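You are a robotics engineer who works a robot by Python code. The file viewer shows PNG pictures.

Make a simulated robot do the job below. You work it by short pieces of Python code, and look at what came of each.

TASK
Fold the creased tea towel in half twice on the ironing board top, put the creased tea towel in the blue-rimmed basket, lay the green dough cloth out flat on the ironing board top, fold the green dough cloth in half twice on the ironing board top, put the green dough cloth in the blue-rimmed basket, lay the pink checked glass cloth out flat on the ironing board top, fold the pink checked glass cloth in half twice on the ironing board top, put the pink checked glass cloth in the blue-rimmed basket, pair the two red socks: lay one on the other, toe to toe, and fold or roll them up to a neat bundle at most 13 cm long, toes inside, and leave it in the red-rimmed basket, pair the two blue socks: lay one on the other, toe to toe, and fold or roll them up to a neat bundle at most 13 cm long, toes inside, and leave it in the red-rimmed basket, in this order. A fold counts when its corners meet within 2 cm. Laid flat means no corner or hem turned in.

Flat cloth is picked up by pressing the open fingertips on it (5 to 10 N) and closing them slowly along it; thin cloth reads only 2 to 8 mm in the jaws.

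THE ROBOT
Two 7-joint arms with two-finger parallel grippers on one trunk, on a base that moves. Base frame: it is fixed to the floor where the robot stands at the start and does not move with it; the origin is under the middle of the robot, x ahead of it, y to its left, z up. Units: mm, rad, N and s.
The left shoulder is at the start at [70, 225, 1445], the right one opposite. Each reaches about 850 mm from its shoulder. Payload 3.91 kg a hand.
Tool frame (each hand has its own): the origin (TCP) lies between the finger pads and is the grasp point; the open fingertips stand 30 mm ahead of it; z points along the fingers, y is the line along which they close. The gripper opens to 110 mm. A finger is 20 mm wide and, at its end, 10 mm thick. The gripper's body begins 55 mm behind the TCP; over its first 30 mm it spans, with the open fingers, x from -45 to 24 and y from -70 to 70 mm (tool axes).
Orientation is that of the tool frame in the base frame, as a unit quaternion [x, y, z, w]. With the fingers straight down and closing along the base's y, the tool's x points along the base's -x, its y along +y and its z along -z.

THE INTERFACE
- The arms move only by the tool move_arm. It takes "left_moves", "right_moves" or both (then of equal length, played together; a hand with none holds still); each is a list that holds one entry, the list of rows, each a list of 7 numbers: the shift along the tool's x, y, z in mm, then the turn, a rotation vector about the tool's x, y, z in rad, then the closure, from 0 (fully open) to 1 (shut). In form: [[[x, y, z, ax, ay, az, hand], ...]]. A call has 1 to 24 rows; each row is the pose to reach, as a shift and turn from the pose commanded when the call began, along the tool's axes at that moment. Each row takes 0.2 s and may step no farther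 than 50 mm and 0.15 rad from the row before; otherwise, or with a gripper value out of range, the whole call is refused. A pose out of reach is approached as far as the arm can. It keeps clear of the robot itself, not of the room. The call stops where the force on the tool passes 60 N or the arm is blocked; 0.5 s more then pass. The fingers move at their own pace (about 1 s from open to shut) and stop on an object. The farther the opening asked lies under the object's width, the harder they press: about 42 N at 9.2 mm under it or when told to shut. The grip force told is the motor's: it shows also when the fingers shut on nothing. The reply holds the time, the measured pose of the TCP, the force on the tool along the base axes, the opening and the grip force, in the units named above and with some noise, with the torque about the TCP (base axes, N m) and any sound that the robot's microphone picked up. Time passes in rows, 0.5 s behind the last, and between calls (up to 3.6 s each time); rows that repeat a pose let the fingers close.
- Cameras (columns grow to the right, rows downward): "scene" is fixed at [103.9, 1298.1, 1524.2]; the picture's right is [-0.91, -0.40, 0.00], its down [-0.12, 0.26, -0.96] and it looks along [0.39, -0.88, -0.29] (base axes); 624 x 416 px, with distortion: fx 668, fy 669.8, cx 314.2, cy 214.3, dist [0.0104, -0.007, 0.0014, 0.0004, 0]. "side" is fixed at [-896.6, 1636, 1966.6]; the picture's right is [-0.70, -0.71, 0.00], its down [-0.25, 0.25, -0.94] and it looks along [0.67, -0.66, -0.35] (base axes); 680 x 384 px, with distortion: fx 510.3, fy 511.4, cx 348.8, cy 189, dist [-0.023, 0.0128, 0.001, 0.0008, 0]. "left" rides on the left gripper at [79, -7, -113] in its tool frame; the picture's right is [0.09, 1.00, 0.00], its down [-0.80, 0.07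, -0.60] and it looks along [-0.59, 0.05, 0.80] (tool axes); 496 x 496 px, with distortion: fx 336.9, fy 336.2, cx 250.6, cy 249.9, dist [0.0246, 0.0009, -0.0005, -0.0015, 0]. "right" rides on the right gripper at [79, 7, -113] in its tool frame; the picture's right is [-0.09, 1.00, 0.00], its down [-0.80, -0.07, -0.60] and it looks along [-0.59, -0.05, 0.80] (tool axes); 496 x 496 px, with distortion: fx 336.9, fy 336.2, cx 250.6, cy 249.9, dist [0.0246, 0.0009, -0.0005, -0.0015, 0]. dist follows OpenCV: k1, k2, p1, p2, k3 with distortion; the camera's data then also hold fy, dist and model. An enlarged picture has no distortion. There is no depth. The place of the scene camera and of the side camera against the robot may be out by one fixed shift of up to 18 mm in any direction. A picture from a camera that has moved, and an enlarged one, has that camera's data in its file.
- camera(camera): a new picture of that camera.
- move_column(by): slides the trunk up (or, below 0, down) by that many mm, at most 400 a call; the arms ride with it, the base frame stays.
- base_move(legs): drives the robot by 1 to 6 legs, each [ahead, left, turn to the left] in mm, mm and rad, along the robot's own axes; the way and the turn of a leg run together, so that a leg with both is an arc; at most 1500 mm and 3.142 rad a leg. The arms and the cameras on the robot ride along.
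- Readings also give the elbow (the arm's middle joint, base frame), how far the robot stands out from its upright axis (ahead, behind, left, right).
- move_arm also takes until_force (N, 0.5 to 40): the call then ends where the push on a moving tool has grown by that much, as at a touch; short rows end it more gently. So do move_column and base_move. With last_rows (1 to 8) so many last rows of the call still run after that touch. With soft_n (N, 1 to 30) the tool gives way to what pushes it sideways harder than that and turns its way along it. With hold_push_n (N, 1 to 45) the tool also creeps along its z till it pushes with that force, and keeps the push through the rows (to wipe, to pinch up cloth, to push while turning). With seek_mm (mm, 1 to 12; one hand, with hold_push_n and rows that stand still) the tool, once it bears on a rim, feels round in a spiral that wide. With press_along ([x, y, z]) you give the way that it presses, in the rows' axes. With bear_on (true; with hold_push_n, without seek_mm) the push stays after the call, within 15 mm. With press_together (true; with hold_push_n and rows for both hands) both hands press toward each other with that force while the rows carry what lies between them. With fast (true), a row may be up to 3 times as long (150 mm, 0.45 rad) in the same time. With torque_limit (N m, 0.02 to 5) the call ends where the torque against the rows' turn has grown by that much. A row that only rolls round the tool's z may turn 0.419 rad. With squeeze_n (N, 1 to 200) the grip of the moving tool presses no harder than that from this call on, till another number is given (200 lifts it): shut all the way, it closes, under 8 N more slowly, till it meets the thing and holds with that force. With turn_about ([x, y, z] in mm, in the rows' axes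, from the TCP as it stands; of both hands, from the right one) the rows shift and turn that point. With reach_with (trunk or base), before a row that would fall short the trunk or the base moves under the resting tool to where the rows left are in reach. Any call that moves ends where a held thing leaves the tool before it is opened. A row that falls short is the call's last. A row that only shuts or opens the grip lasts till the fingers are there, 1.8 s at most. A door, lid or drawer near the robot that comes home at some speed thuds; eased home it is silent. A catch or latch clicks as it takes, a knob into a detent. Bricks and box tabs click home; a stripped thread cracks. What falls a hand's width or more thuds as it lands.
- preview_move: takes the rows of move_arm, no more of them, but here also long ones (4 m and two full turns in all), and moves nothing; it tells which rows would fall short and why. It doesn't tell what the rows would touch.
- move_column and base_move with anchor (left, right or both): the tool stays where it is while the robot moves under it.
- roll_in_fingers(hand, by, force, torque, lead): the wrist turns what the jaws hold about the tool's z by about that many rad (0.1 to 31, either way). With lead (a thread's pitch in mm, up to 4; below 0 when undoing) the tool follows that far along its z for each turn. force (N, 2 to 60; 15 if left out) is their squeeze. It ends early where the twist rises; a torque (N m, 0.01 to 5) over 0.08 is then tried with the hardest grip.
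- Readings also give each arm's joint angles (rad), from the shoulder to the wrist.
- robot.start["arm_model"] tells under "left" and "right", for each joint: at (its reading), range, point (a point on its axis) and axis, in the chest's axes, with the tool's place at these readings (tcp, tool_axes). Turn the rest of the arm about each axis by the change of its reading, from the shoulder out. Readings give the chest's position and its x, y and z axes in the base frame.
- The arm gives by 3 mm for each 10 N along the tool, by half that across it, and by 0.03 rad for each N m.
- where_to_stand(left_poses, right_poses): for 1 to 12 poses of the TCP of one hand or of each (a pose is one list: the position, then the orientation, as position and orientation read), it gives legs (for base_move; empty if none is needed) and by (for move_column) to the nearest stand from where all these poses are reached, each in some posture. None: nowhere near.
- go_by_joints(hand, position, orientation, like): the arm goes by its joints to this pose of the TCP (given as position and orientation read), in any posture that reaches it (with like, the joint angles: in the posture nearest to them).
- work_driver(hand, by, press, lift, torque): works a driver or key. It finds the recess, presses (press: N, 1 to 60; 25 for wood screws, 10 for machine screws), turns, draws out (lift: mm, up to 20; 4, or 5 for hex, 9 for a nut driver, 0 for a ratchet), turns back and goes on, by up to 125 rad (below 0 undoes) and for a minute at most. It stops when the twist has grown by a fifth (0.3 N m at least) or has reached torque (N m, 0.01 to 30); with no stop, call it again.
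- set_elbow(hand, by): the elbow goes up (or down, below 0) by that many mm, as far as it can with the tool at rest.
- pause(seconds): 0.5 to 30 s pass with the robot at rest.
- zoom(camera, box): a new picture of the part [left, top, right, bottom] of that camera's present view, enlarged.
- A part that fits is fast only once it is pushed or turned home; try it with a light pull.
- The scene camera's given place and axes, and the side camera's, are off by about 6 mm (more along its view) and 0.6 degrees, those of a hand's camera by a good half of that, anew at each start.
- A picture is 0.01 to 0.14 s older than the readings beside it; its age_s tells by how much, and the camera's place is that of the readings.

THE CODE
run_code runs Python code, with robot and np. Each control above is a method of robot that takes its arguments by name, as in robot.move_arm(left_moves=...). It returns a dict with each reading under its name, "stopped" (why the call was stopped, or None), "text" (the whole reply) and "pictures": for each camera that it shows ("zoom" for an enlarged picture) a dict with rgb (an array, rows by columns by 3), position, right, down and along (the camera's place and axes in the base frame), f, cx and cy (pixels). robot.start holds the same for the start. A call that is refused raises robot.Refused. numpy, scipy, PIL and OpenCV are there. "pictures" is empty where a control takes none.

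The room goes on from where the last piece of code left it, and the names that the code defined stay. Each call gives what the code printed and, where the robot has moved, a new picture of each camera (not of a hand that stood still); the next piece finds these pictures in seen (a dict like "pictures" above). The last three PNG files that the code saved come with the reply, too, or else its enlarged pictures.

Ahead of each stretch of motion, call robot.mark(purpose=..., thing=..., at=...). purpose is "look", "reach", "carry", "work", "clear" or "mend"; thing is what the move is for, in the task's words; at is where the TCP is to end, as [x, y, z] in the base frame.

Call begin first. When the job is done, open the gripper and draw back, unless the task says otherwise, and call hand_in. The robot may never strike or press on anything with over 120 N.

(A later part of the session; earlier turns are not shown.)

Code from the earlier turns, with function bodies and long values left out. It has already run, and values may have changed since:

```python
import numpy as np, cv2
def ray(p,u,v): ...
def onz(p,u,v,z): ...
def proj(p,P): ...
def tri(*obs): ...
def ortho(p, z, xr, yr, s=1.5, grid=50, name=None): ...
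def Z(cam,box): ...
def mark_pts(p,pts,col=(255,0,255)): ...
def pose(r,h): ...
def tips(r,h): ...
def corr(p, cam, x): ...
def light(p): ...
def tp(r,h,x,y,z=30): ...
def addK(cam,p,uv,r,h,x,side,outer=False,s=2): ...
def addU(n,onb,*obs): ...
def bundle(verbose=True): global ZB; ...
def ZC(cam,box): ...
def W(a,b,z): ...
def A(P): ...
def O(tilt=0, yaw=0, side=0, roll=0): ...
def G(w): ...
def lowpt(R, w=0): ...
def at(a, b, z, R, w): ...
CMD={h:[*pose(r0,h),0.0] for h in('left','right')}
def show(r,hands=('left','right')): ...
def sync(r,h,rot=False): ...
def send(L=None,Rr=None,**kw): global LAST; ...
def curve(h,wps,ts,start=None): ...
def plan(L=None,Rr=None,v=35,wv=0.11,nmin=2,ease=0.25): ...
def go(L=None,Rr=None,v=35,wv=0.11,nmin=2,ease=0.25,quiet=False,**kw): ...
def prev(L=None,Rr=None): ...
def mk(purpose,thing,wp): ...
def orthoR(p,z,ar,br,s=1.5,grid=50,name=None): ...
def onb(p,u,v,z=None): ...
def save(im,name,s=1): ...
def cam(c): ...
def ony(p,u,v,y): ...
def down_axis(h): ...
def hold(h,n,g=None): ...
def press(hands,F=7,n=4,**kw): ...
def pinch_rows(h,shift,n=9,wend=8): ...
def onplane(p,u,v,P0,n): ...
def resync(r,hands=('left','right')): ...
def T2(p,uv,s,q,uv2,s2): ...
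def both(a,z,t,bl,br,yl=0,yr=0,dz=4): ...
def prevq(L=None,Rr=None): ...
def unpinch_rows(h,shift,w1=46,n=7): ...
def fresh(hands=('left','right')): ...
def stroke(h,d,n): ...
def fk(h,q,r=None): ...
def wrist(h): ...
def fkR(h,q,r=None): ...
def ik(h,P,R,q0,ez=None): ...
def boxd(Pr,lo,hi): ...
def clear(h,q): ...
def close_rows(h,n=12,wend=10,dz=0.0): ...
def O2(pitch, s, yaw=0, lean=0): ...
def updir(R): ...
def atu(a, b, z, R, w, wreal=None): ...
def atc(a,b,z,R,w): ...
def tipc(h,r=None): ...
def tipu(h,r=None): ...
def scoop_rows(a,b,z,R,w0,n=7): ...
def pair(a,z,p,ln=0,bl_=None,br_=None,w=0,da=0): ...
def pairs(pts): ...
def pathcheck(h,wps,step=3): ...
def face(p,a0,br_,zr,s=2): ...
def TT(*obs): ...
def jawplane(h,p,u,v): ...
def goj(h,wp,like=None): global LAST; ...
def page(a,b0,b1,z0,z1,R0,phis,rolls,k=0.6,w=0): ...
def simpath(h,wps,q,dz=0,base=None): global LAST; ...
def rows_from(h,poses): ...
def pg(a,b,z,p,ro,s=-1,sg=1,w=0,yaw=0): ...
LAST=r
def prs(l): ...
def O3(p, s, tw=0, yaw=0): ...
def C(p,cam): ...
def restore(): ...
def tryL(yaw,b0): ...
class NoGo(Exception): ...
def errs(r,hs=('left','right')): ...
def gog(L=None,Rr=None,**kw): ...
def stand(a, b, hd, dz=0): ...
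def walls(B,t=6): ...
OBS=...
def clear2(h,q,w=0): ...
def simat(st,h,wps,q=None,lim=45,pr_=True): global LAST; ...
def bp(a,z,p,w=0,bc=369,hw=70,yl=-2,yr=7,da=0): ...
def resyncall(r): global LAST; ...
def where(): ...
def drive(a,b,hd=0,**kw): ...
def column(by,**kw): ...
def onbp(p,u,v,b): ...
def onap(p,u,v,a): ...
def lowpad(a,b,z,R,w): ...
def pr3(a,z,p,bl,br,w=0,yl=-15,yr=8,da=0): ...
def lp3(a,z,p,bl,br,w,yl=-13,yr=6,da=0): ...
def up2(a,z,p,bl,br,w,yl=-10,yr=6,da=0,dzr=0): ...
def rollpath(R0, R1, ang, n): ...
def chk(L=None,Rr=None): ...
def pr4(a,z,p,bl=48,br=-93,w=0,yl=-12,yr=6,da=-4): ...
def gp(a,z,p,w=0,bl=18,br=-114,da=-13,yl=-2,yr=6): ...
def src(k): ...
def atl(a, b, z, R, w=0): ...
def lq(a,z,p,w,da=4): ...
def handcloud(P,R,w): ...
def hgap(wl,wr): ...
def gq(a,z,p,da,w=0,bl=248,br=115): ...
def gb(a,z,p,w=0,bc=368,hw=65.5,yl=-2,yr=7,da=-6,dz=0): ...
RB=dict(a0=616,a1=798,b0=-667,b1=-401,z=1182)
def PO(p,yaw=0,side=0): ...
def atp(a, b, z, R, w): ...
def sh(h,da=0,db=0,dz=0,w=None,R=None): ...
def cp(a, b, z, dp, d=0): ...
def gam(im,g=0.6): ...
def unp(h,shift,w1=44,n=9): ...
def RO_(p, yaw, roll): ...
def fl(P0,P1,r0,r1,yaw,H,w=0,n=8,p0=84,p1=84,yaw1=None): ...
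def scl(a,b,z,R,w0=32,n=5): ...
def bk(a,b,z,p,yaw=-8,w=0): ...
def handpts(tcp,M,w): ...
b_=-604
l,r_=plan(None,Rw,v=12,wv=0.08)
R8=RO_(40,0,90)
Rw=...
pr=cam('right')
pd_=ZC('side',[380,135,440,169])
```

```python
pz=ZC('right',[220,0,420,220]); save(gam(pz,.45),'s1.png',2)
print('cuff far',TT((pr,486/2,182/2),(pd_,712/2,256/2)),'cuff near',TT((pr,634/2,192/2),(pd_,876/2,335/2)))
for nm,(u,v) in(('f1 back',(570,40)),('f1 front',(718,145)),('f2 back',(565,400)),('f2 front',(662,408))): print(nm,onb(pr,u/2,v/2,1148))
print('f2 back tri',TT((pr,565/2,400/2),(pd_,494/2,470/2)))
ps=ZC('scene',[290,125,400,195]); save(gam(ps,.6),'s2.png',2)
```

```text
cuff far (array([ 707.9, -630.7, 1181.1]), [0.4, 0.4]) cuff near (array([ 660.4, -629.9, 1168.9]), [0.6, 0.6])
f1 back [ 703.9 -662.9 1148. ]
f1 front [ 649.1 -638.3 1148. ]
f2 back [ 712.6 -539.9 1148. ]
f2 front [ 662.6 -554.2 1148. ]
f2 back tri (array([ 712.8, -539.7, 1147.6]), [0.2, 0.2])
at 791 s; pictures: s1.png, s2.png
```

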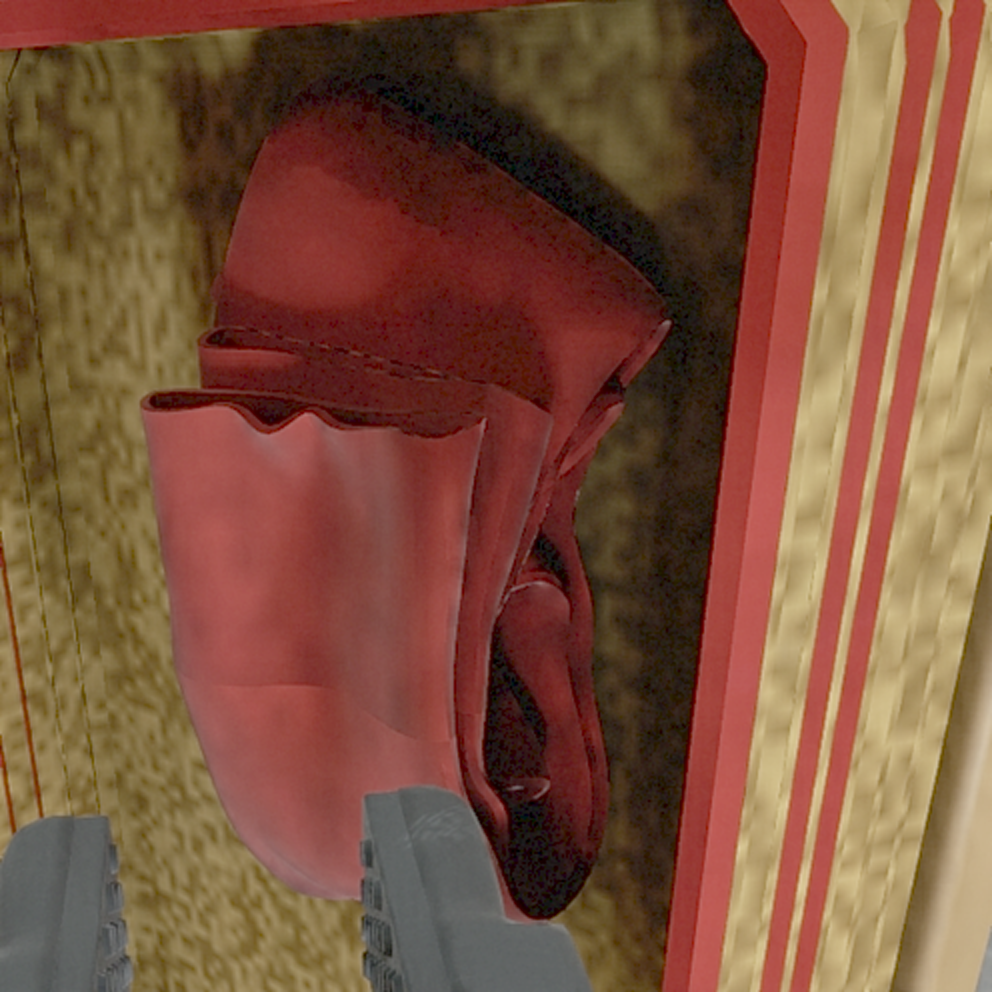

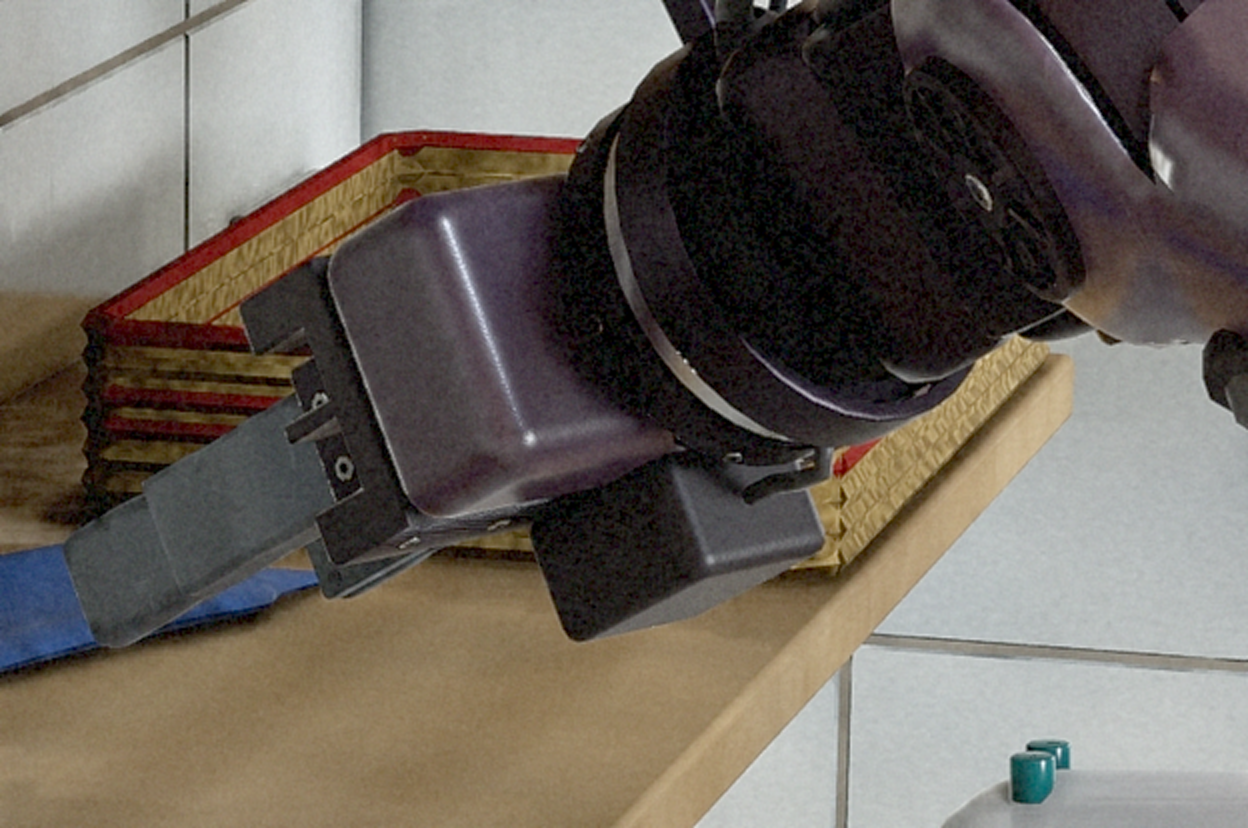

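```python
q0=np.array(LAST['right_joint angles'])
W1=[atc(642,-598,1222,RO_(55,0,45),34),atp(648,-590,1208,PO(56),44)]
print(prevq(None,W1)); q1=simat(None,'right',W1)
W2=[atp(600,-480,1206,PO(60),44),atp(620,-300,1200,PO(58),44),atp(645,-15,1190,PO(52),44),atp(668,-15,1133,PO(38),44)]
for ez in(None,1300,1250):
    q=q1 if ez is None else ik('right',W1[-1][0],W1[-1][1],q1,ez=ez)[0]
    print(ez,q.round(2)); q=simat(None,'right',W2,q=q)
def cpb(a,b,z,dp,d=0,yl=6): return atp(675+a,182-d+b,z,PO(38+dp,yl),0),atp(668+a,3.3+d+b,z,PO(38+dp,0),0)
full=[cpb(0,0,1133,0),cpb(20,-60,1215,26),cpb(80,-240,1218,26),cpb(106,-320,1200,25),cpb(106,-320,1180,23),cpb(94,-320,1135,0)]
simat(None,'left',[s[0] for s in full]); simat(None,'right',[s[1] for s in full]+[atp(762,-336,1134,PO(38),44)],q=q); print([hgap(*s) for s in full])
```

```text
ok
   r 0.0 [1.57, 1.53, -1.74, 1.56, -0.44, -0.03, -0.77] el [119.0, -590.0, 1439.0] wr [462.0, -598.0, 1348.0] {'rb': 19}
   r 0.0 [1.58, 1.49, -1.78, 1.55, -0.39, -0.05, -1.54] el [129.0, -589.0, 1438.0] wr [471.0, -590.0, 1339.0] {'rb': 37}
None [ 1.58  1.49 -1.78  1.55 -0.39 -0.05 -1.54]
   r 0.0 [1.54, 1.61, -1.83, 1.99, -0.26, -0.37, -1.49] el [93.0, -592.0, 1437.0] wr [414.0, -480.0, 1325.0] {'cup': 33, 'rb': 29}
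   r 0.0 [1.51, 1.16, -1.75, 2.07, -0.49, -0.81, -1.13] el [223.0, -559.0, 1430.0] wr [439.0, -300.0, 1325.0] {'cup': 36}
   r 0.0 [1.27, 0.16, -1.34, 1.45, -1.15, -1.14, -0.71] el [374.0, -320.0, 1359.0] wr [478.0, -15.0, 1333.0] {'cup': -9}
   r 0.0 [1.26, 0.06, -1.3, 1.13, -1.13, -0.91, -0.87] el [374.0, -291.0, 1355.0] wr [540.0, -15.0, 1313.0] {'shelf': 1, 'cup': -3}
1300 [ 0.21  1.04  0.15  1.49 -0.85 -0.32 -2.03]
   r 0.0 [-0.13, 0.88, 0.33, 1.95, -0.74, -0.54, -1.96] el [80.0, -527.0, 1256.0] wr [414.0, -480.0, 1325.0] {'cup': 33, 'rb': 29}
   r 0.0 [0.2, 0.65, -0.21, 2.07, -0.54, -1.03, -2.04] el [153.0, -470.0, 1210.0] wr [439.0, -300.0, 1325.0] {'cup': 36}
   r 0.0 [0.86, 0.17, -1.04, 1.59, -0.26, -1.41, -1.84] el [318.0, -326.0, 1254.0] wr [478.0, -15.0, 1333.0] {'cup': 39}
   r 0.0 [0.78, -0.01, -0.79, 1.3, -0.4, -1.37, -1.97] el [308.0, -274.0, 1240.0] wr [540.0, -15.0, 1313.0] {'shelf': 1}
1250 [ 0.29  0.79  0.36  1.45 -1.02 -0.51 -2.25]
   r 0.0 [-0.01, 0.6, 0.44, 1.93, -0.92, -0.66, -2.16] el [102.0, -468.0, 1200.0] wr [414.0, -480.0, 1325.0] {'cup': 33, 'rb': 29}
   r 0.0 [0.16, 0.54, -0.14, 2.07, -0.5, -1.06, -2.19] el [146.0, -444.0, 1190.0] wr [439.0, -300.0, 1325.0] {'cup': 36}
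   r 0.0 [0.84, 0.17, -1.05, 1.59, -0.18, -1.41, -1.92] el [316.0, -325.0, 1251.0] wr [478.0, -15.0, 1333.0] {'cup': 39}
   r 0.0 [0.76, -0.02, -0.79, 1.31, -0.32, -1.38, -2.05] el [304.0, -272.0, 1236.0] wr [540.0, -15.0, 1313.0] {'shelf': 1}
   l 0.0 [0.71, 0.62, -0.5, 1.53, -1.11, -1.0, -1.47] el [265.0, 324.0, 1265.0] wr [548.0, 169.0, 1313.0] {'shelf': 1, 'cup': 16, 'bb': 22}
   l 0.0 [0.87, 0.82, -1.03, 1.83, -0.25, -1.06, -1.67] el [261.0, 366.0, 1312.0] wr [503.0, 102.0, 1321.0] {'cup': 30}
   l 0.0 [1.12, 0.26, -1.26, 1.33, -0.13, -1.18, -1.7] el [356.0, 216.0, 1320.0] wr [563.0, -78.0, 1324.0] {'cup': 27}
   l 0.0 [1.18, -0.05, -1.31, 0.92, -0.09, -1.09, -1.7] el [366.0, 122.0, 1334.0] wr [591.0, -158.0, 1309.0] {'cup': 44}
   l 0.0 [1.16, -0.08, -1.3, 0.87, -0.1, -1.06, -1.7] el [363.0, 116.0, 1329.0] wr [595.0, -158.0, 1296.0] {}
   l 0.0 [1.2, -0.29, -0.85, 0.45, -0.36, -1.04, -1.89] el [356.0, 58.0, 1352.0] wr [642.0, -151.0, 1315.0] {'shelf': 3, 'cup': 29}
   r 0.0 [0.79, -0.06, -0.82, 1.25, -0.3, -1.37, -2.04] el [309.0, -261.0, 1243.0] wr [540.0, 3.0, 1313.0] {'shelf': 1}
   r 0.0 [0.98, 0.35, -1.25, 1.62, 0.06, -1.25, -1.93] el [330.0, -376.0, 1288.0] wr [495.0, -57.0, 1320.0] {'cup': 30}
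   r 0.0 [0.89, 0.68, -0.95, 1.61, -0.28, -0.9, -1.83] el [282.0, -468.0, 1297.0] wr [555.0, -237.0, 1323.0] {'cup': 27}
   r 0.0 [0.88, 0.76, -0.9, 1.47, -0.33, -0.69, -1.84] el [269.0, -488.0, 1307.0] wr [583.0, -317.0, 1309.0] {'cup': 44, 'rb': 29}
   r 0.0 [0.87, 0.75, -0.9, 1.44, -0.34, -0.68, -1.84] el [271.0, -484.0, 1303.0] wr [586.0, -317.0, 1295.0] {'rb': 16}
   r 0.0 [1.03, 0.54, -0.78, 1.09, -0.93, -0.73, -1.71] el [320.0, -435.0, 1318.0] wr [634.0, -317.0, 1315.0] {'shelf': 3, 'cup': 11, 'rb': 13}
   r 0.0 [1.03, 0.57, -0.77, 1.08, -0.93, -0.7, -1.73] el [316.0, -442.0, 1320.0] wr [634.0, -336.0, 1314.0] {'shelf': 2, 'cup': 11, 'rb': 0}
[30, 28, 28, 28, 28, 30]
at 791 s; pictures: scene, side
```

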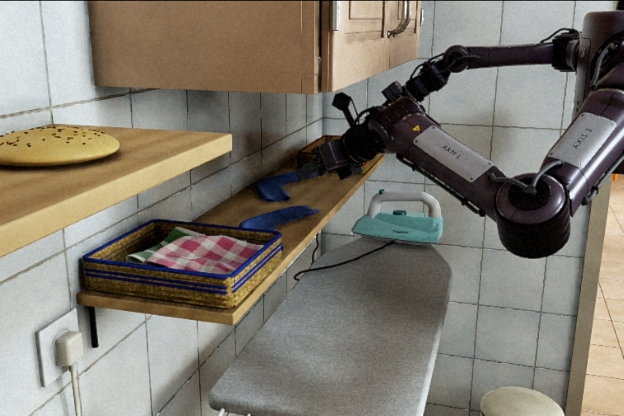

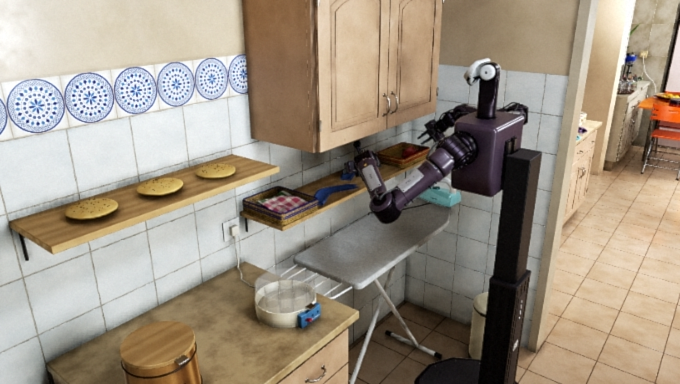

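```python
mk('reach','blue sock (back)',W1[-1])
r=gog(None,W1,wv=0.13)
pr=cam('right'); save(gam(pr,.55),'s1.png',2)
o=orthoR(pr,1150,(610,800),(-690,-490),4.5,grid=25); save(gam(o,.55),'s2.png')
```

```text
right tip [ 647.9 -589.9 1207.7] err [-0.1  0.2 -0.3] 0.004 w 43.8 gf 0.0 F [-2.1 -0.8 -1.6] elb [ 124. -588. 1438.] q [ 1.51  1.51 -1.7   1.57 -0.4  -0.05 -1.54]
t 793.8 stopped None chest z 1442.7 []
at 794 s; pictures: scene, right, side, s1.png, s2.png
```

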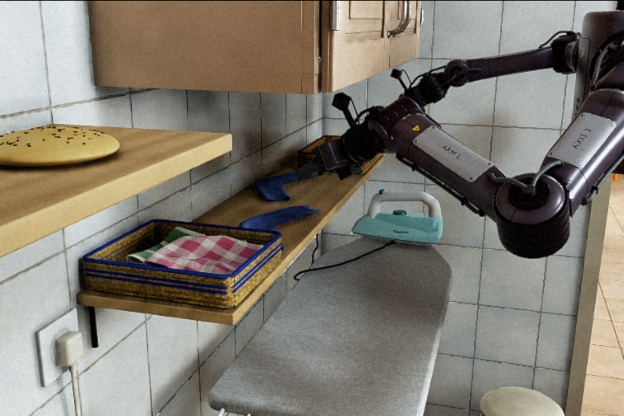

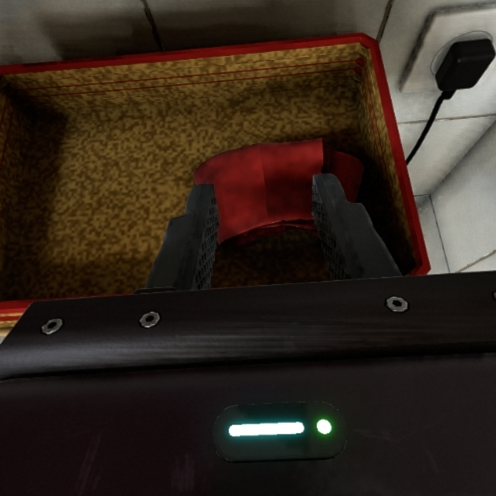

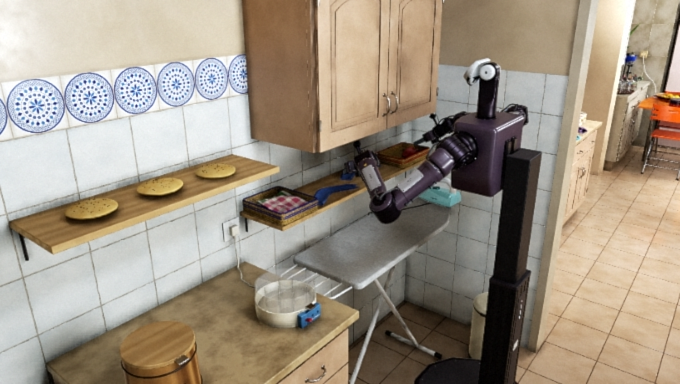

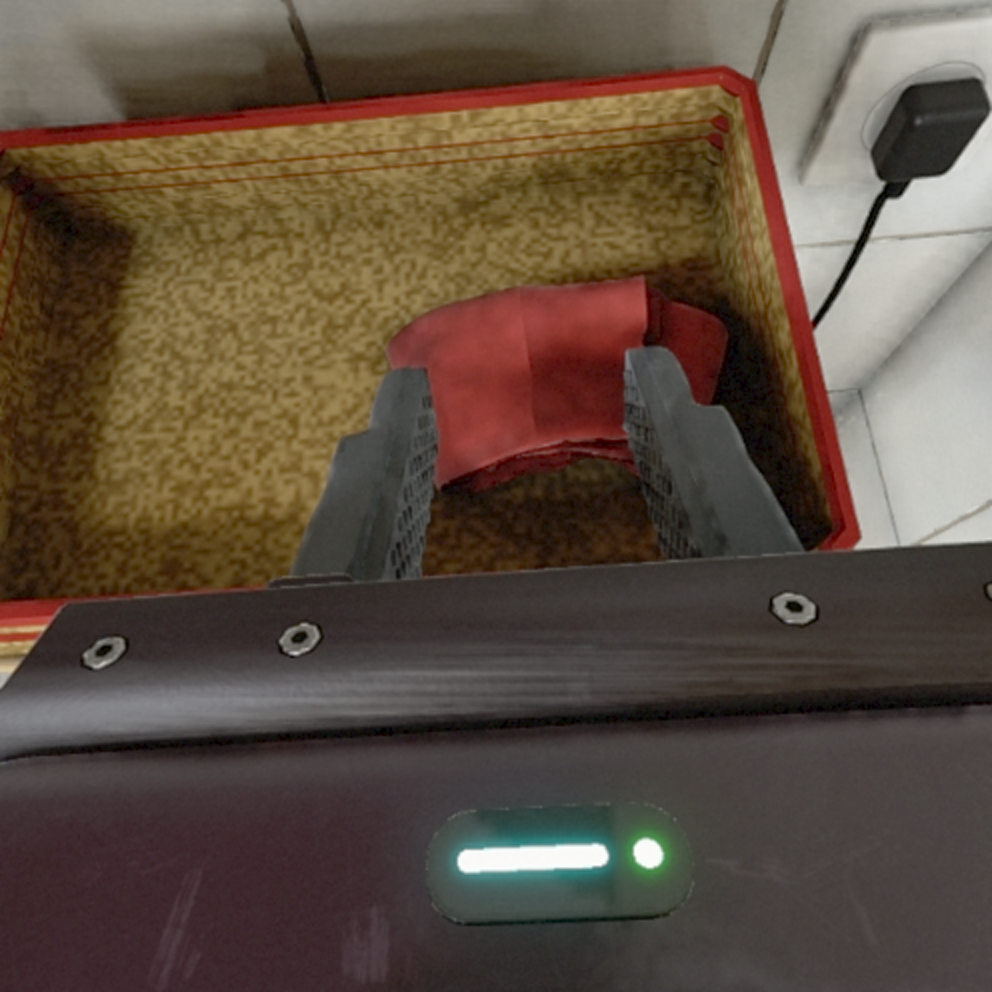

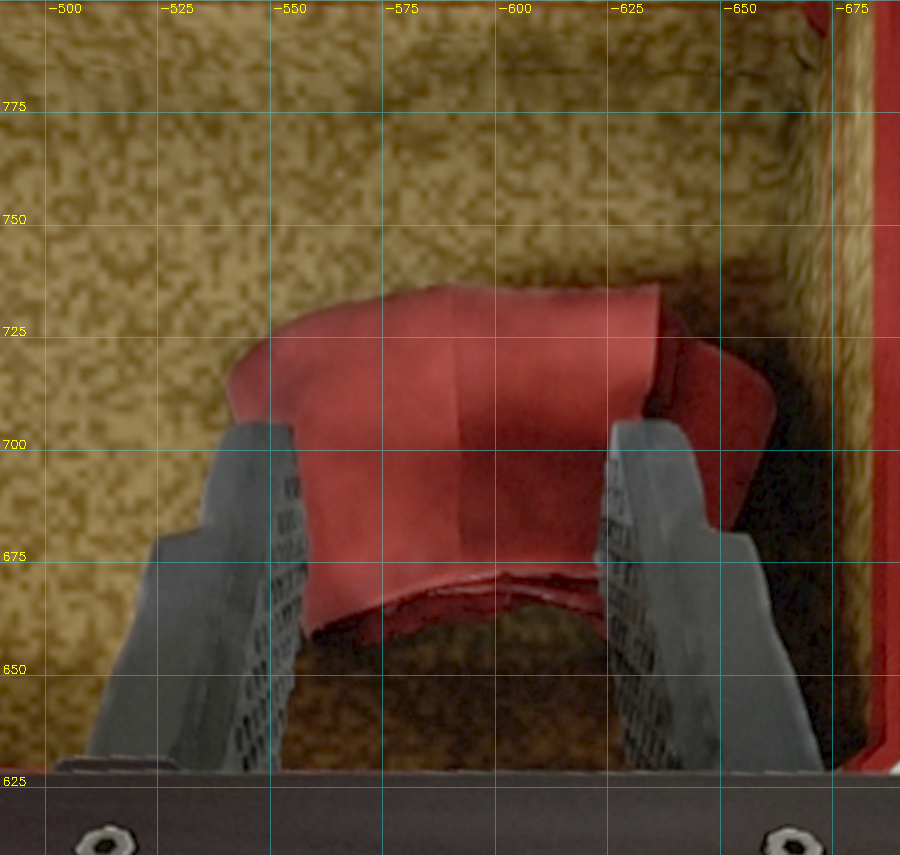

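```python
RED_PIC=pr
W2=[atp(605,-490,1208,PO(59),56),atp(598,-380,1204,PO(60),80),atp(622,-250,1198,PO(58),104)]
print(prevq(None,W2)); q=simat(None,'right',W2); print(hgap(CMD['left'],W2[-1]))
mk('reach','blue sock (back)',atp(785,-222,1134,PO(48),104))
r=gog(None,W2)
z_el=A(r['right_elbow'])[2]
if z_el>1320:
    r=robot.set_elbow(hand='right',by=float(1270-z_el)); LAST=r; show(r,['right'])
W3=[atp(765,-222,1185,PO(55),104),atp(785,-222,1142,PO(48),104),atp(672,-222,1133,PO(48),104)]
simat(None,'right',W3)
pr=cam('right'); o=orthoR(pr,1136,(600,880),(-420,-20),2.5); save(gam(o,.6),'s1.png')
```

```text
ok
   r 0.0 [1.48, 1.6, -1.73, 1.95, -0.3, -0.33, -1.48] el [96.0, -592.0, 1438.0] wr [422.0, -490.0, 1330.0] {'cup': 30, 'rb': 28}
   r 0.0 [1.45, 1.45, -1.75, 2.13, -0.29, -0.65, -1.37] el [141.0, -587.0, 1432.0] wr [412.0, -380.0, 1323.0] {'cup': 35, 'rb': 28}
   r 0.0 [1.41, 1.01, -1.63, 2.04, -0.61, -0.93, -1.03] el [260.0, -535.0, 1413.0] wr [441.0, -250.0, 1323.0] {'cup': 38}
173
right tip [ 622.3 -250.8 1198.3] err [ 0.2 -0.7  0.3] 0.005 w 103.8 gf 0.2 F [-1.7 -1.4 -1.7] elb [ 261. -534. 1431.] q [ 1.52  1.01 -1.74  2.06 -0.61 -0.92 -0.97]
t 797.4 stopped None chest z 1442.9 []
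right tip [ 623.1 -250.4 1197.7] err [ 1.1 -0.2 -0.3] 0.005 w 103.8 gf 0.1 F [-1.4 -2.  -2.4] elb [ 201. -507. 1271.] q [ 0.51  0.85 -0.65  2.06 -0.5  -1.08 -1.69]
t 799.5 stopped None chest z 1443.3 []
   r 0.0 [0.86, 0.5, -0.78, 1.42, -0.46, -0.93, -1.9] el [300.0, -421.0, 1277.0] wr [591.0, -222.0, 1319.0] {'cup': 35}
   r 0.0 [0.91, 0.38, -0.76, 1.17, -0.53, -0.88, -1.93] el [319.0, -390.0, 1281.0] wr [628.0, -222.0, 1297.0] {'shelf': 10}
   r 0.0 [0.62, 0.58, -0.68, 1.7, -0.62, -1.06, -1.76] el [249.0, -444.0, 1243.0] wr [515.0, -222.0, 1288.0] {'shelf': 1}
at 800 s; pictures: scene, right, side, s1.png
```

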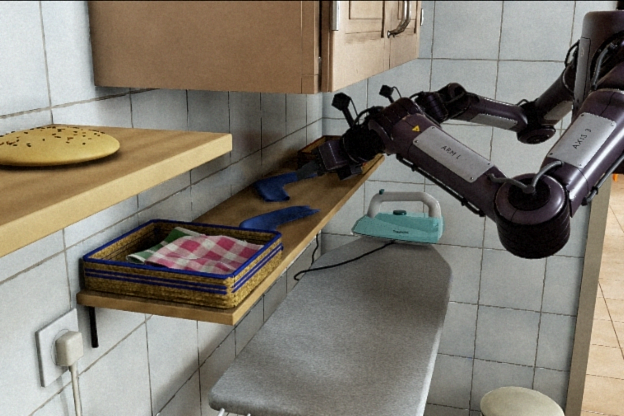

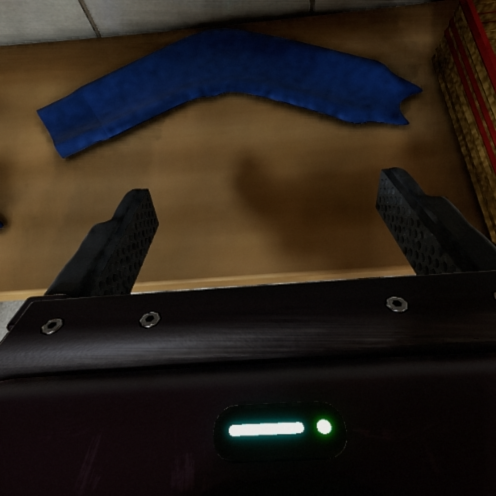

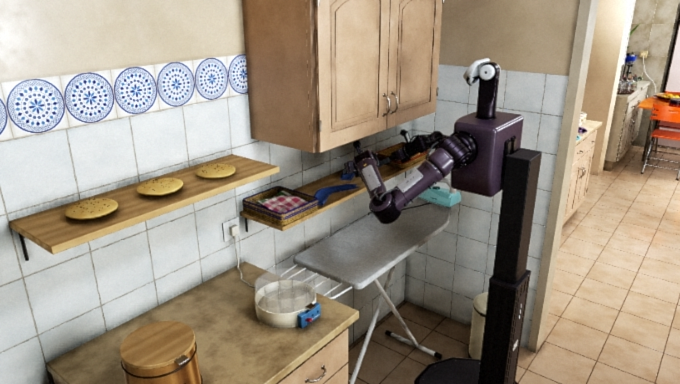

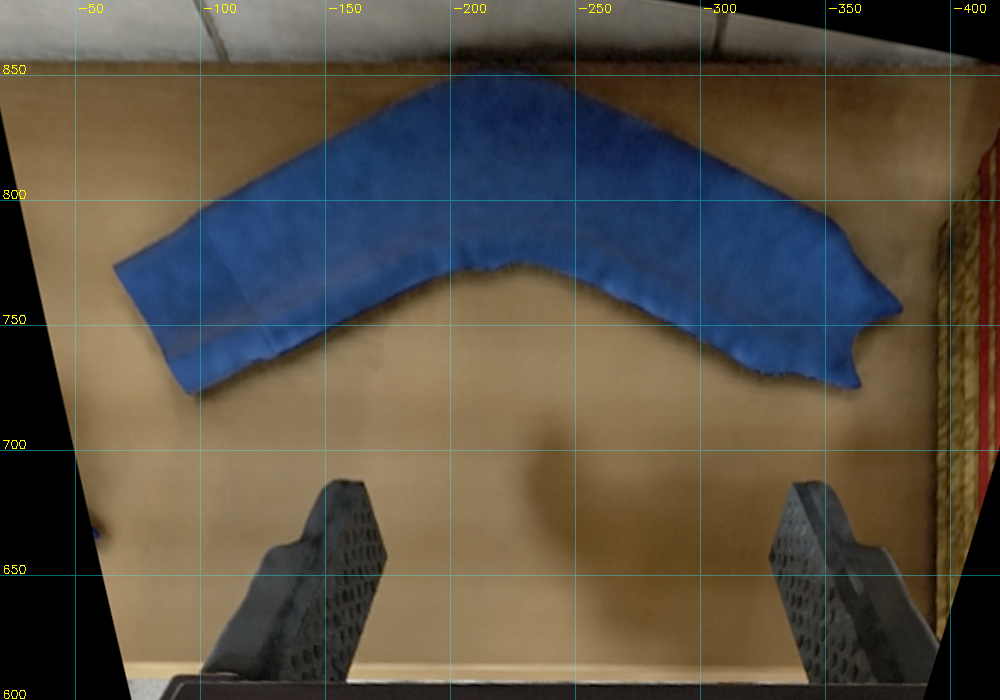

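```python
fresh(['right'])
W3=[atp(720,-228,1192,PO(57),104),atp(778,-222,1170,PO(52),104),atp(790,-222,1141,PO(48),104)]
r=gog(None,W3,v=25,quiet=True); print(clear2('right',np.array(r['right_joint angles']),104))
r=send(None,hold('right',7),hold_push_n=5,press_along=down_axis('right')); show(r,['right'])
Rw=[sh('right',-110,-3,0.3)]
mk('carry','blue sock (back)',Rw[-1])
r=send(*plan(None,Rw,v=10),hold_push_n=5,press_along=down_axis('right')); show(r,['right'])
pr=cam('right'); o=orthoR(pr,1136,(590,800),(-420,-20),2.5); save(gam(o,.6),'s1.png')
ps=ZC('scene',[260,155,380,235]); save(gam(ps,.7),'s2.png',2)
```

```text
{'shelf': 12, 'cup': 48, 'bread': 668, 'bb': 411, 'wall': 56, 'board': 268, 'rb': 108, 'side': 423}
right tip [ 789.3 -222.9 1131.7] err [0. 0. 0.] 0.01 w 103.8 gf 0.0 F [-1.9 -1.2  5.1] elb [ 317. -393. 1281.] q [ 0.91  0.4  -0.79  1.17 -0.5  -0.86 -1.93]
t 804.0 stopped None chest z 1443.0 []
right tip [ 679.9 -225.4 1131.7] err [0. 0. 0.] 0.01 w 103.6 gf 0.0 F [ 0.1 -0.9  5.7] elb [ 252. -452. 1252.] q [ 0.66  0.61 -0.73  1.69 -0.61 -1.03 -1.73]
t 807.1 stopped None chest z 1442.9 []
at 807 s; pictures: scene, right, side, s1.png, s2.png
```

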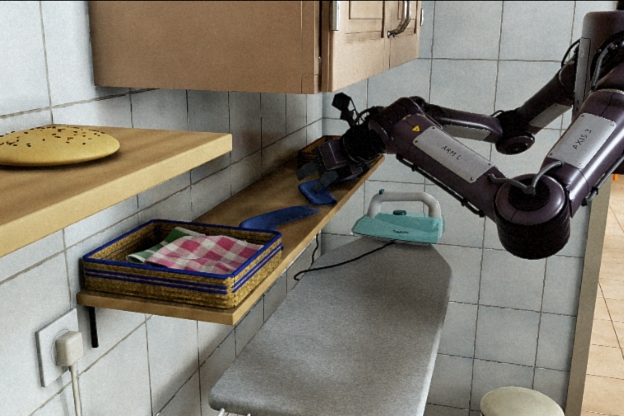

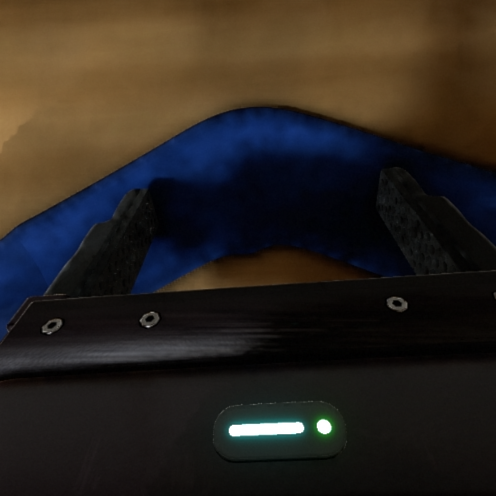

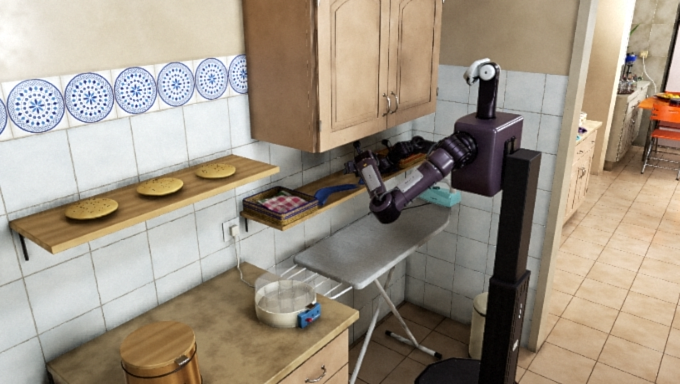

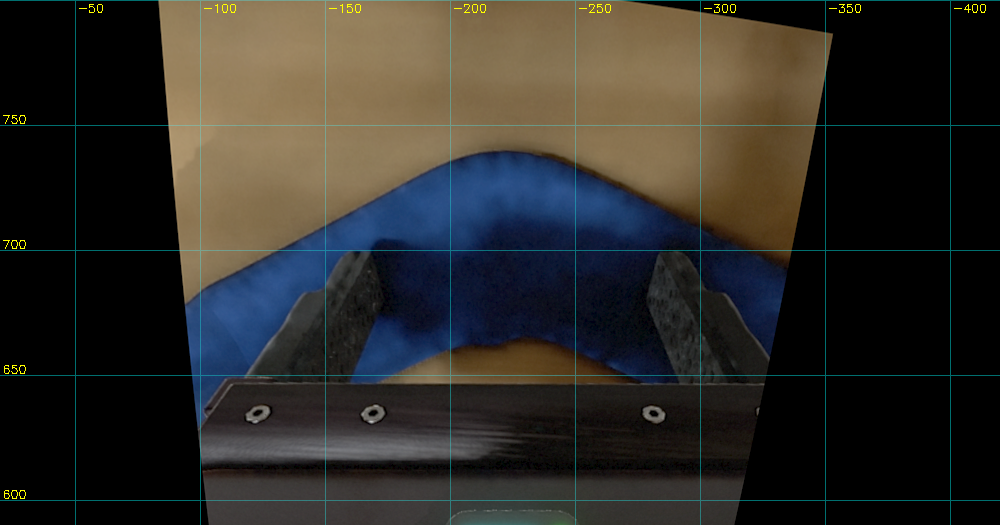

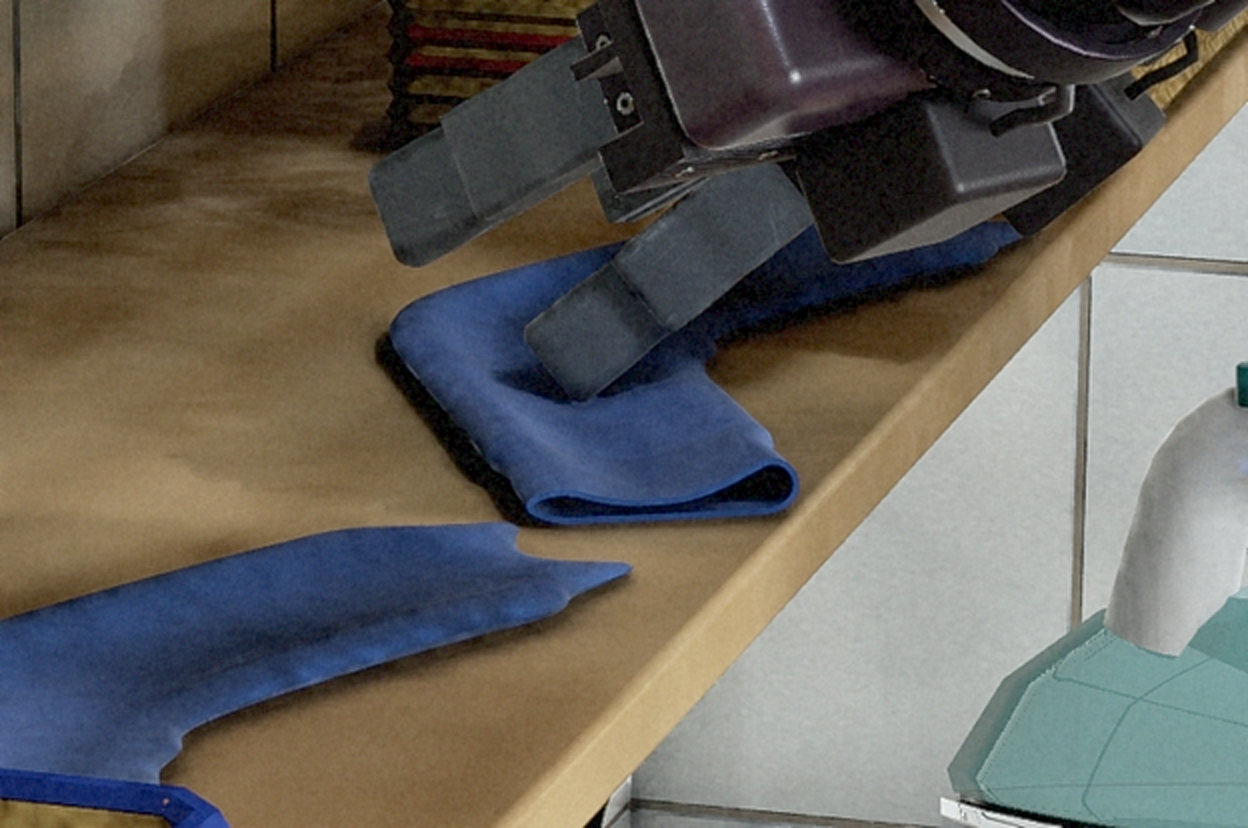

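```python
Lw=[atp(642,60,1212,PO(59,-22),44),atp(648,140,1202,PO(58,-5),44),atp(654,203,1188,PO(55,8),44)]
Rw=[atp(676,-222,1158,PO(51),100),atp(660,-140,1186,PO(56),70),atp(650,-15,1186,PO(56),44)]
l,r_=plan(Lw,Rw); print(min(hgap(x,y) for x,y in zip(l,r_)),prevq(Lw,Rw)); simat(None,'left',Lw); simat(None,'right',Rw)
mk('reach','blue sock (front)',Rw[-1])
r=gog(Lw,Rw)
pl=cam('left'); pr=cam('right')
o1=orthoR(pl,1136,(600,800),(20,340),3); o2=orthoR(pr,1136,(600,800),(-180,140),3)
save(gam(np.vstack([o1,o2]),.7),'s1.png')
ps=ZC('scene',[280,155,388,227]); save(gam(ps,.7),'s2.png',2)
```

```text
63 ok
   l 0.0 [0.59, 0.78, -0.61, 1.94, -0.68, -0.71, -1.83] el [225.0, 364.0, 1269.0] wr [472.0, 129.0, 1334.0] {'cup': 26}
   l 0.0 [0.52, 0.86, -0.56, 1.96, -0.59, -0.89, -1.73] el [204.0, 381.0, 1275.0] wr [467.0, 156.0, 1327.0] {'cup': 34}
   l 0.0 [0.5, 0.85, -0.5, 1.9, -0.64, -1.02, -1.63] el [201.0, 380.0, 1271.0] wr [481.0, 179.0, 1323.0] {'bb': 25}
   r 0.0 [0.67, 0.62, -0.71, 1.74, -0.62, -1.06, -1.72] el [254.0, -453.0, 1254.0] wr [511.0, -222.0, 1304.0] {'shelf': 26}
   r 0.0 [0.8, 0.54, -0.96, 1.79, -0.43, -1.21, -1.7] el [284.0, -430.0, 1265.0] wr [483.0, -140.0, 1317.0] {}
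   r 0.0 [0.95, 0.23, -1.18, 1.59, -0.31, -1.35, -1.64] el [332.0, -341.0, 1278.0] wr [473.0, -15.0, 1317.0] {}
left tip [ 654.   202.7 1187.8] err [-0.  -0.2 -0.2] 0.003 w 44.2 gf 0.1 F [-1.4  0.7  1.5] elb [ 199.  382. 1273.] q [ 0.49  0.87 -0.5   1.92 -0.66 -1.03 -1.6 ]
right tip [ 649.8  -15.1 1182.7] err [-0.2  0.1 -3.3] 0.005 w 44.2 gf 0.0 F [-1.3 -0.  -1.9] elb [ 330. -343. 1277.] q [ 0.95  0.24 -1.19  1.61 -0.29 -1.37 -1.65]
t 809.4 stopped None chest z 1442.7 []
at 809 s; pictures: scene, right, left, side, s1.png, s2.png
```

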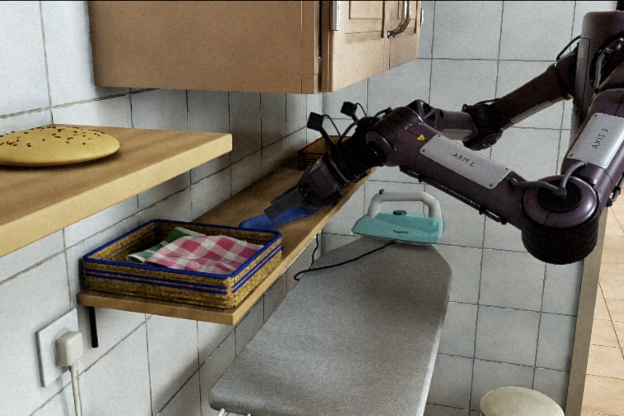

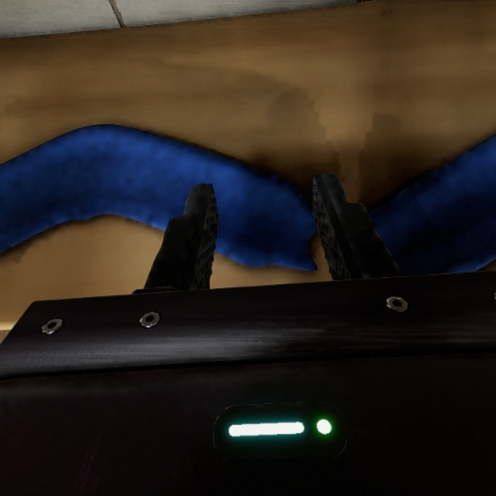

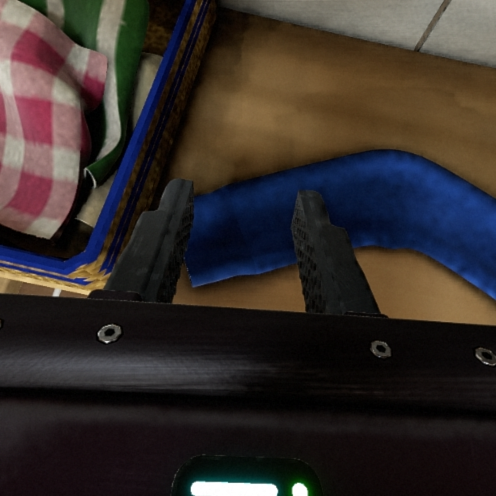

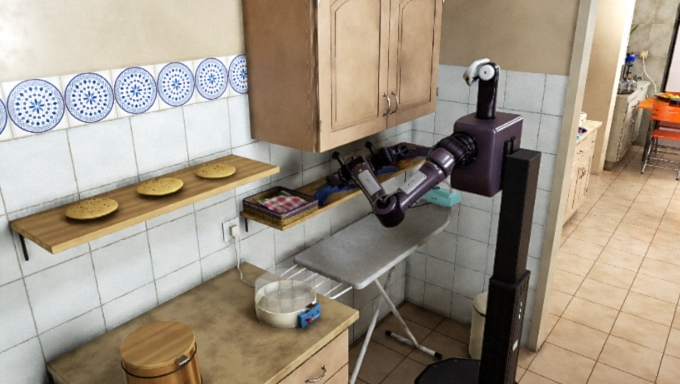

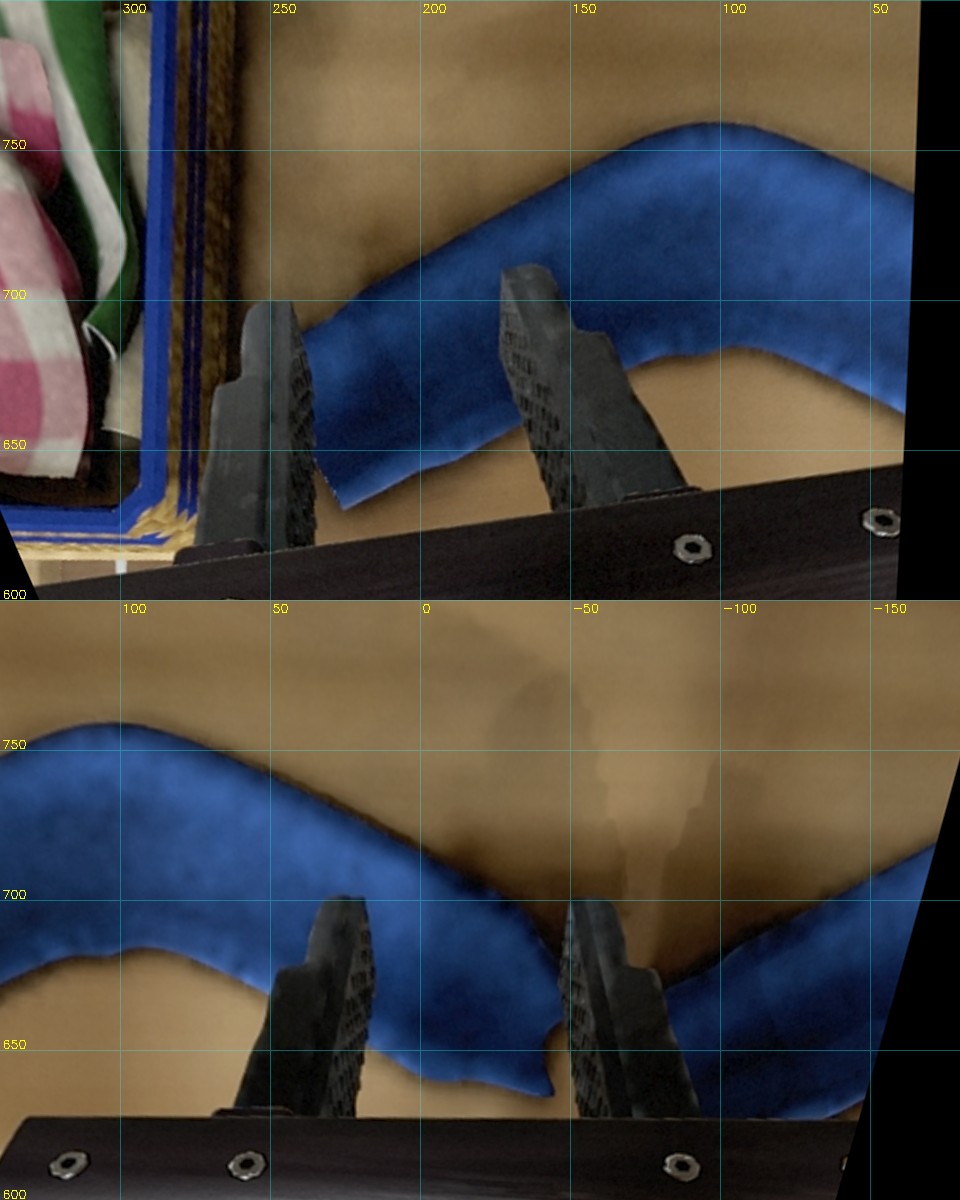

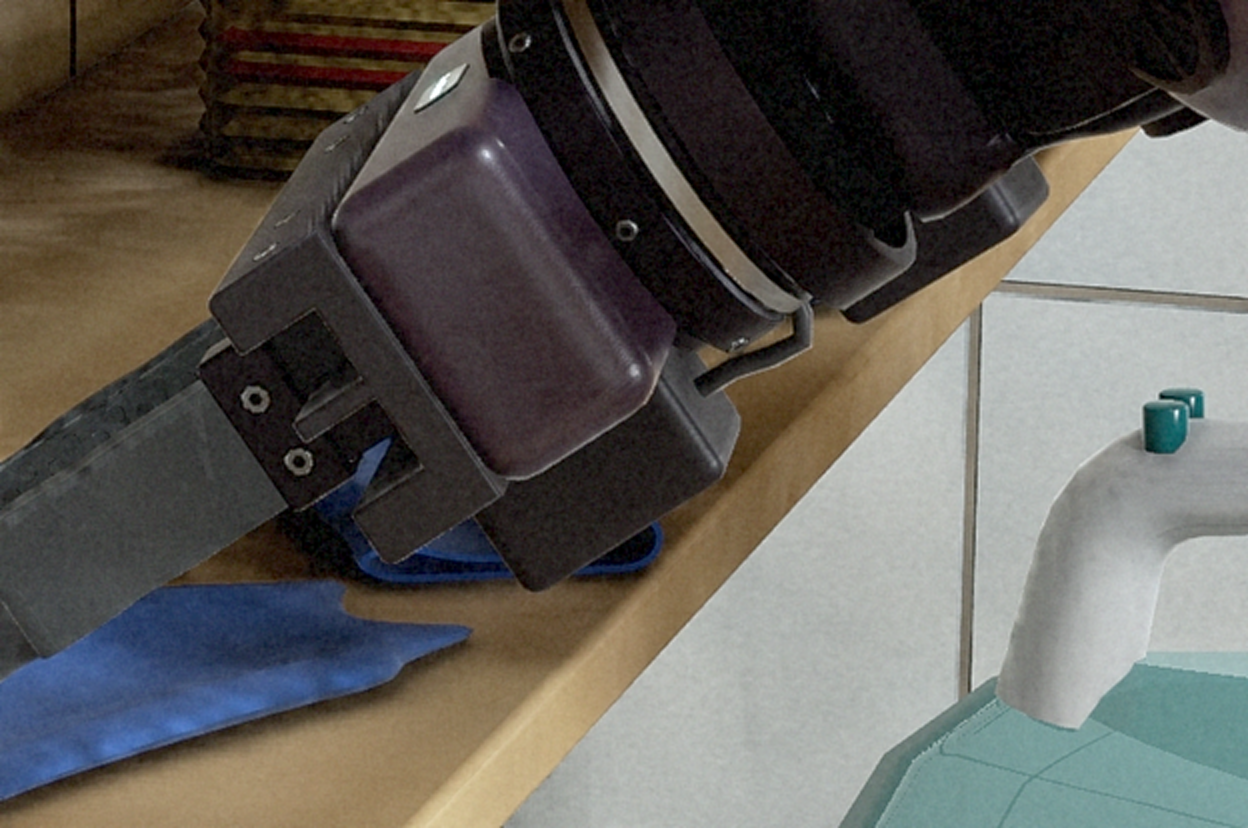

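```python
pk=ZC('left',[0,30,200,290]); save(gam(pk,.7),'s3.png',1.5)
fresh()
Lw=[atp(670,202,1160,PO(47,10),44),atp(675,202,1140,PO(44,10),44)]; Rw=[atp(665,-16,1160,PO(47,0),44),atp(669.5,-16,1140,PO(44,0),44)]
simat(None,'left',Lw)
mk('reach','blue sock (front)',Rw[-1])
r=gog(Lw,Rw,v=22,quiet=True)
ax=down_axis('right')
r=send(hold('left',8),hold('right',8),hold_push_n=7,press_along=ax); show(r)
PK={h:A(CMD[h][0]+CMD[h][1].apply([-10,0,30])) for h in('left','right')}; print(PK)
Lw=pinch_rows('left',W(3.6,-20.5,0),n=8,wend=8); Rw=pinch_rows('right',W(0,21.5,0),n=8,wend=8)
r=send(Lw,Rw,hold_push_n=7,press_along=ax); show(r)
PK2={h:A(CMD[h][0]+CMD[h][1].apply([-10,0,30])) for h in('left','right')}; print(PK2)
pl=cam('left'); pr=cam('right')
save(gam(np.hstack([pl['rgb'],pr['rgb']]),.7),'s1.png',1.5)
```

```text
l 0.0 [0.57, 0.69, -0.45, 1.72, -0.87, -1.08, -1.57] el [233.0, 346.0, 1254.0] wr [518.0, 175.0, 1317.0] {'shelf': 28, 'cup': 32, 'bb': 23}
   l 0.0 [0.59, 0.66, -0.46, 1.64, -0.89, -1.06, -1.59] el [239.0, 338.0, 1251.0] wr [532.0, 177.0, 1305.0] {'shelf': 8, 'cup': 36, 'bb': 21}
left tip [ 675.6  201.6 1132.1] err [0. 0. 0.] 0.008 w 44.2 gf 0.1 F [ 0.6 -0.4  5.2] elb [ 234.  343. 1256.] q [ 0.59  0.69 -0.5   1.66 -0.83 -1.04 -1.58]
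right tip [ 669.7  -15.7 1131.7] err [0. 0. 0.] 0.011 w 44.2 gf 0.1 F [ 1.5 -1.7  5.7] elb [ 314. -305. 1250.] q [ 0.83  0.1  -0.97  1.38 -0.38 -1.3  -1.8 ]
t 813.0 stopped None chest z 1444.0 []
{'left': array([ 675.38350064,  201.62890138, 1131.97322229]), 'right': array([ 669.40911906,  -15.6867715 , 1131.57322229])}
left tip [ 679.1  181.6 1132. ] err [0. 0. 0.] 0.008 w 2.9 gf 29.3 F [-1.   0.6  8.2] elb [ 242.  333. 1253.] q [ 0.61  0.65 -0.54  1.64 -0.81 -1.08 -1.58]
right tip [ 669.9    5.5 1131.7] err [0. 0. 0.] 0.008 w 3.3 gf 26.8 F [-1.8 -3.4  6.6] elb [ 320. -288. 1256.] q [ 0.86  0.05 -1.    1.32 -0.37 -1.3  -1.79]
t 816.0 stopped None chest z 1444.0 []
{'left': array([ 678.94087388,  181.60903385, 1131.87322229]), 'right': array([ 669.65883499,    5.49760109, 1131.57322229])}
at 816 s; pictures: scene, right, left, side, s3.png, s1.png
```

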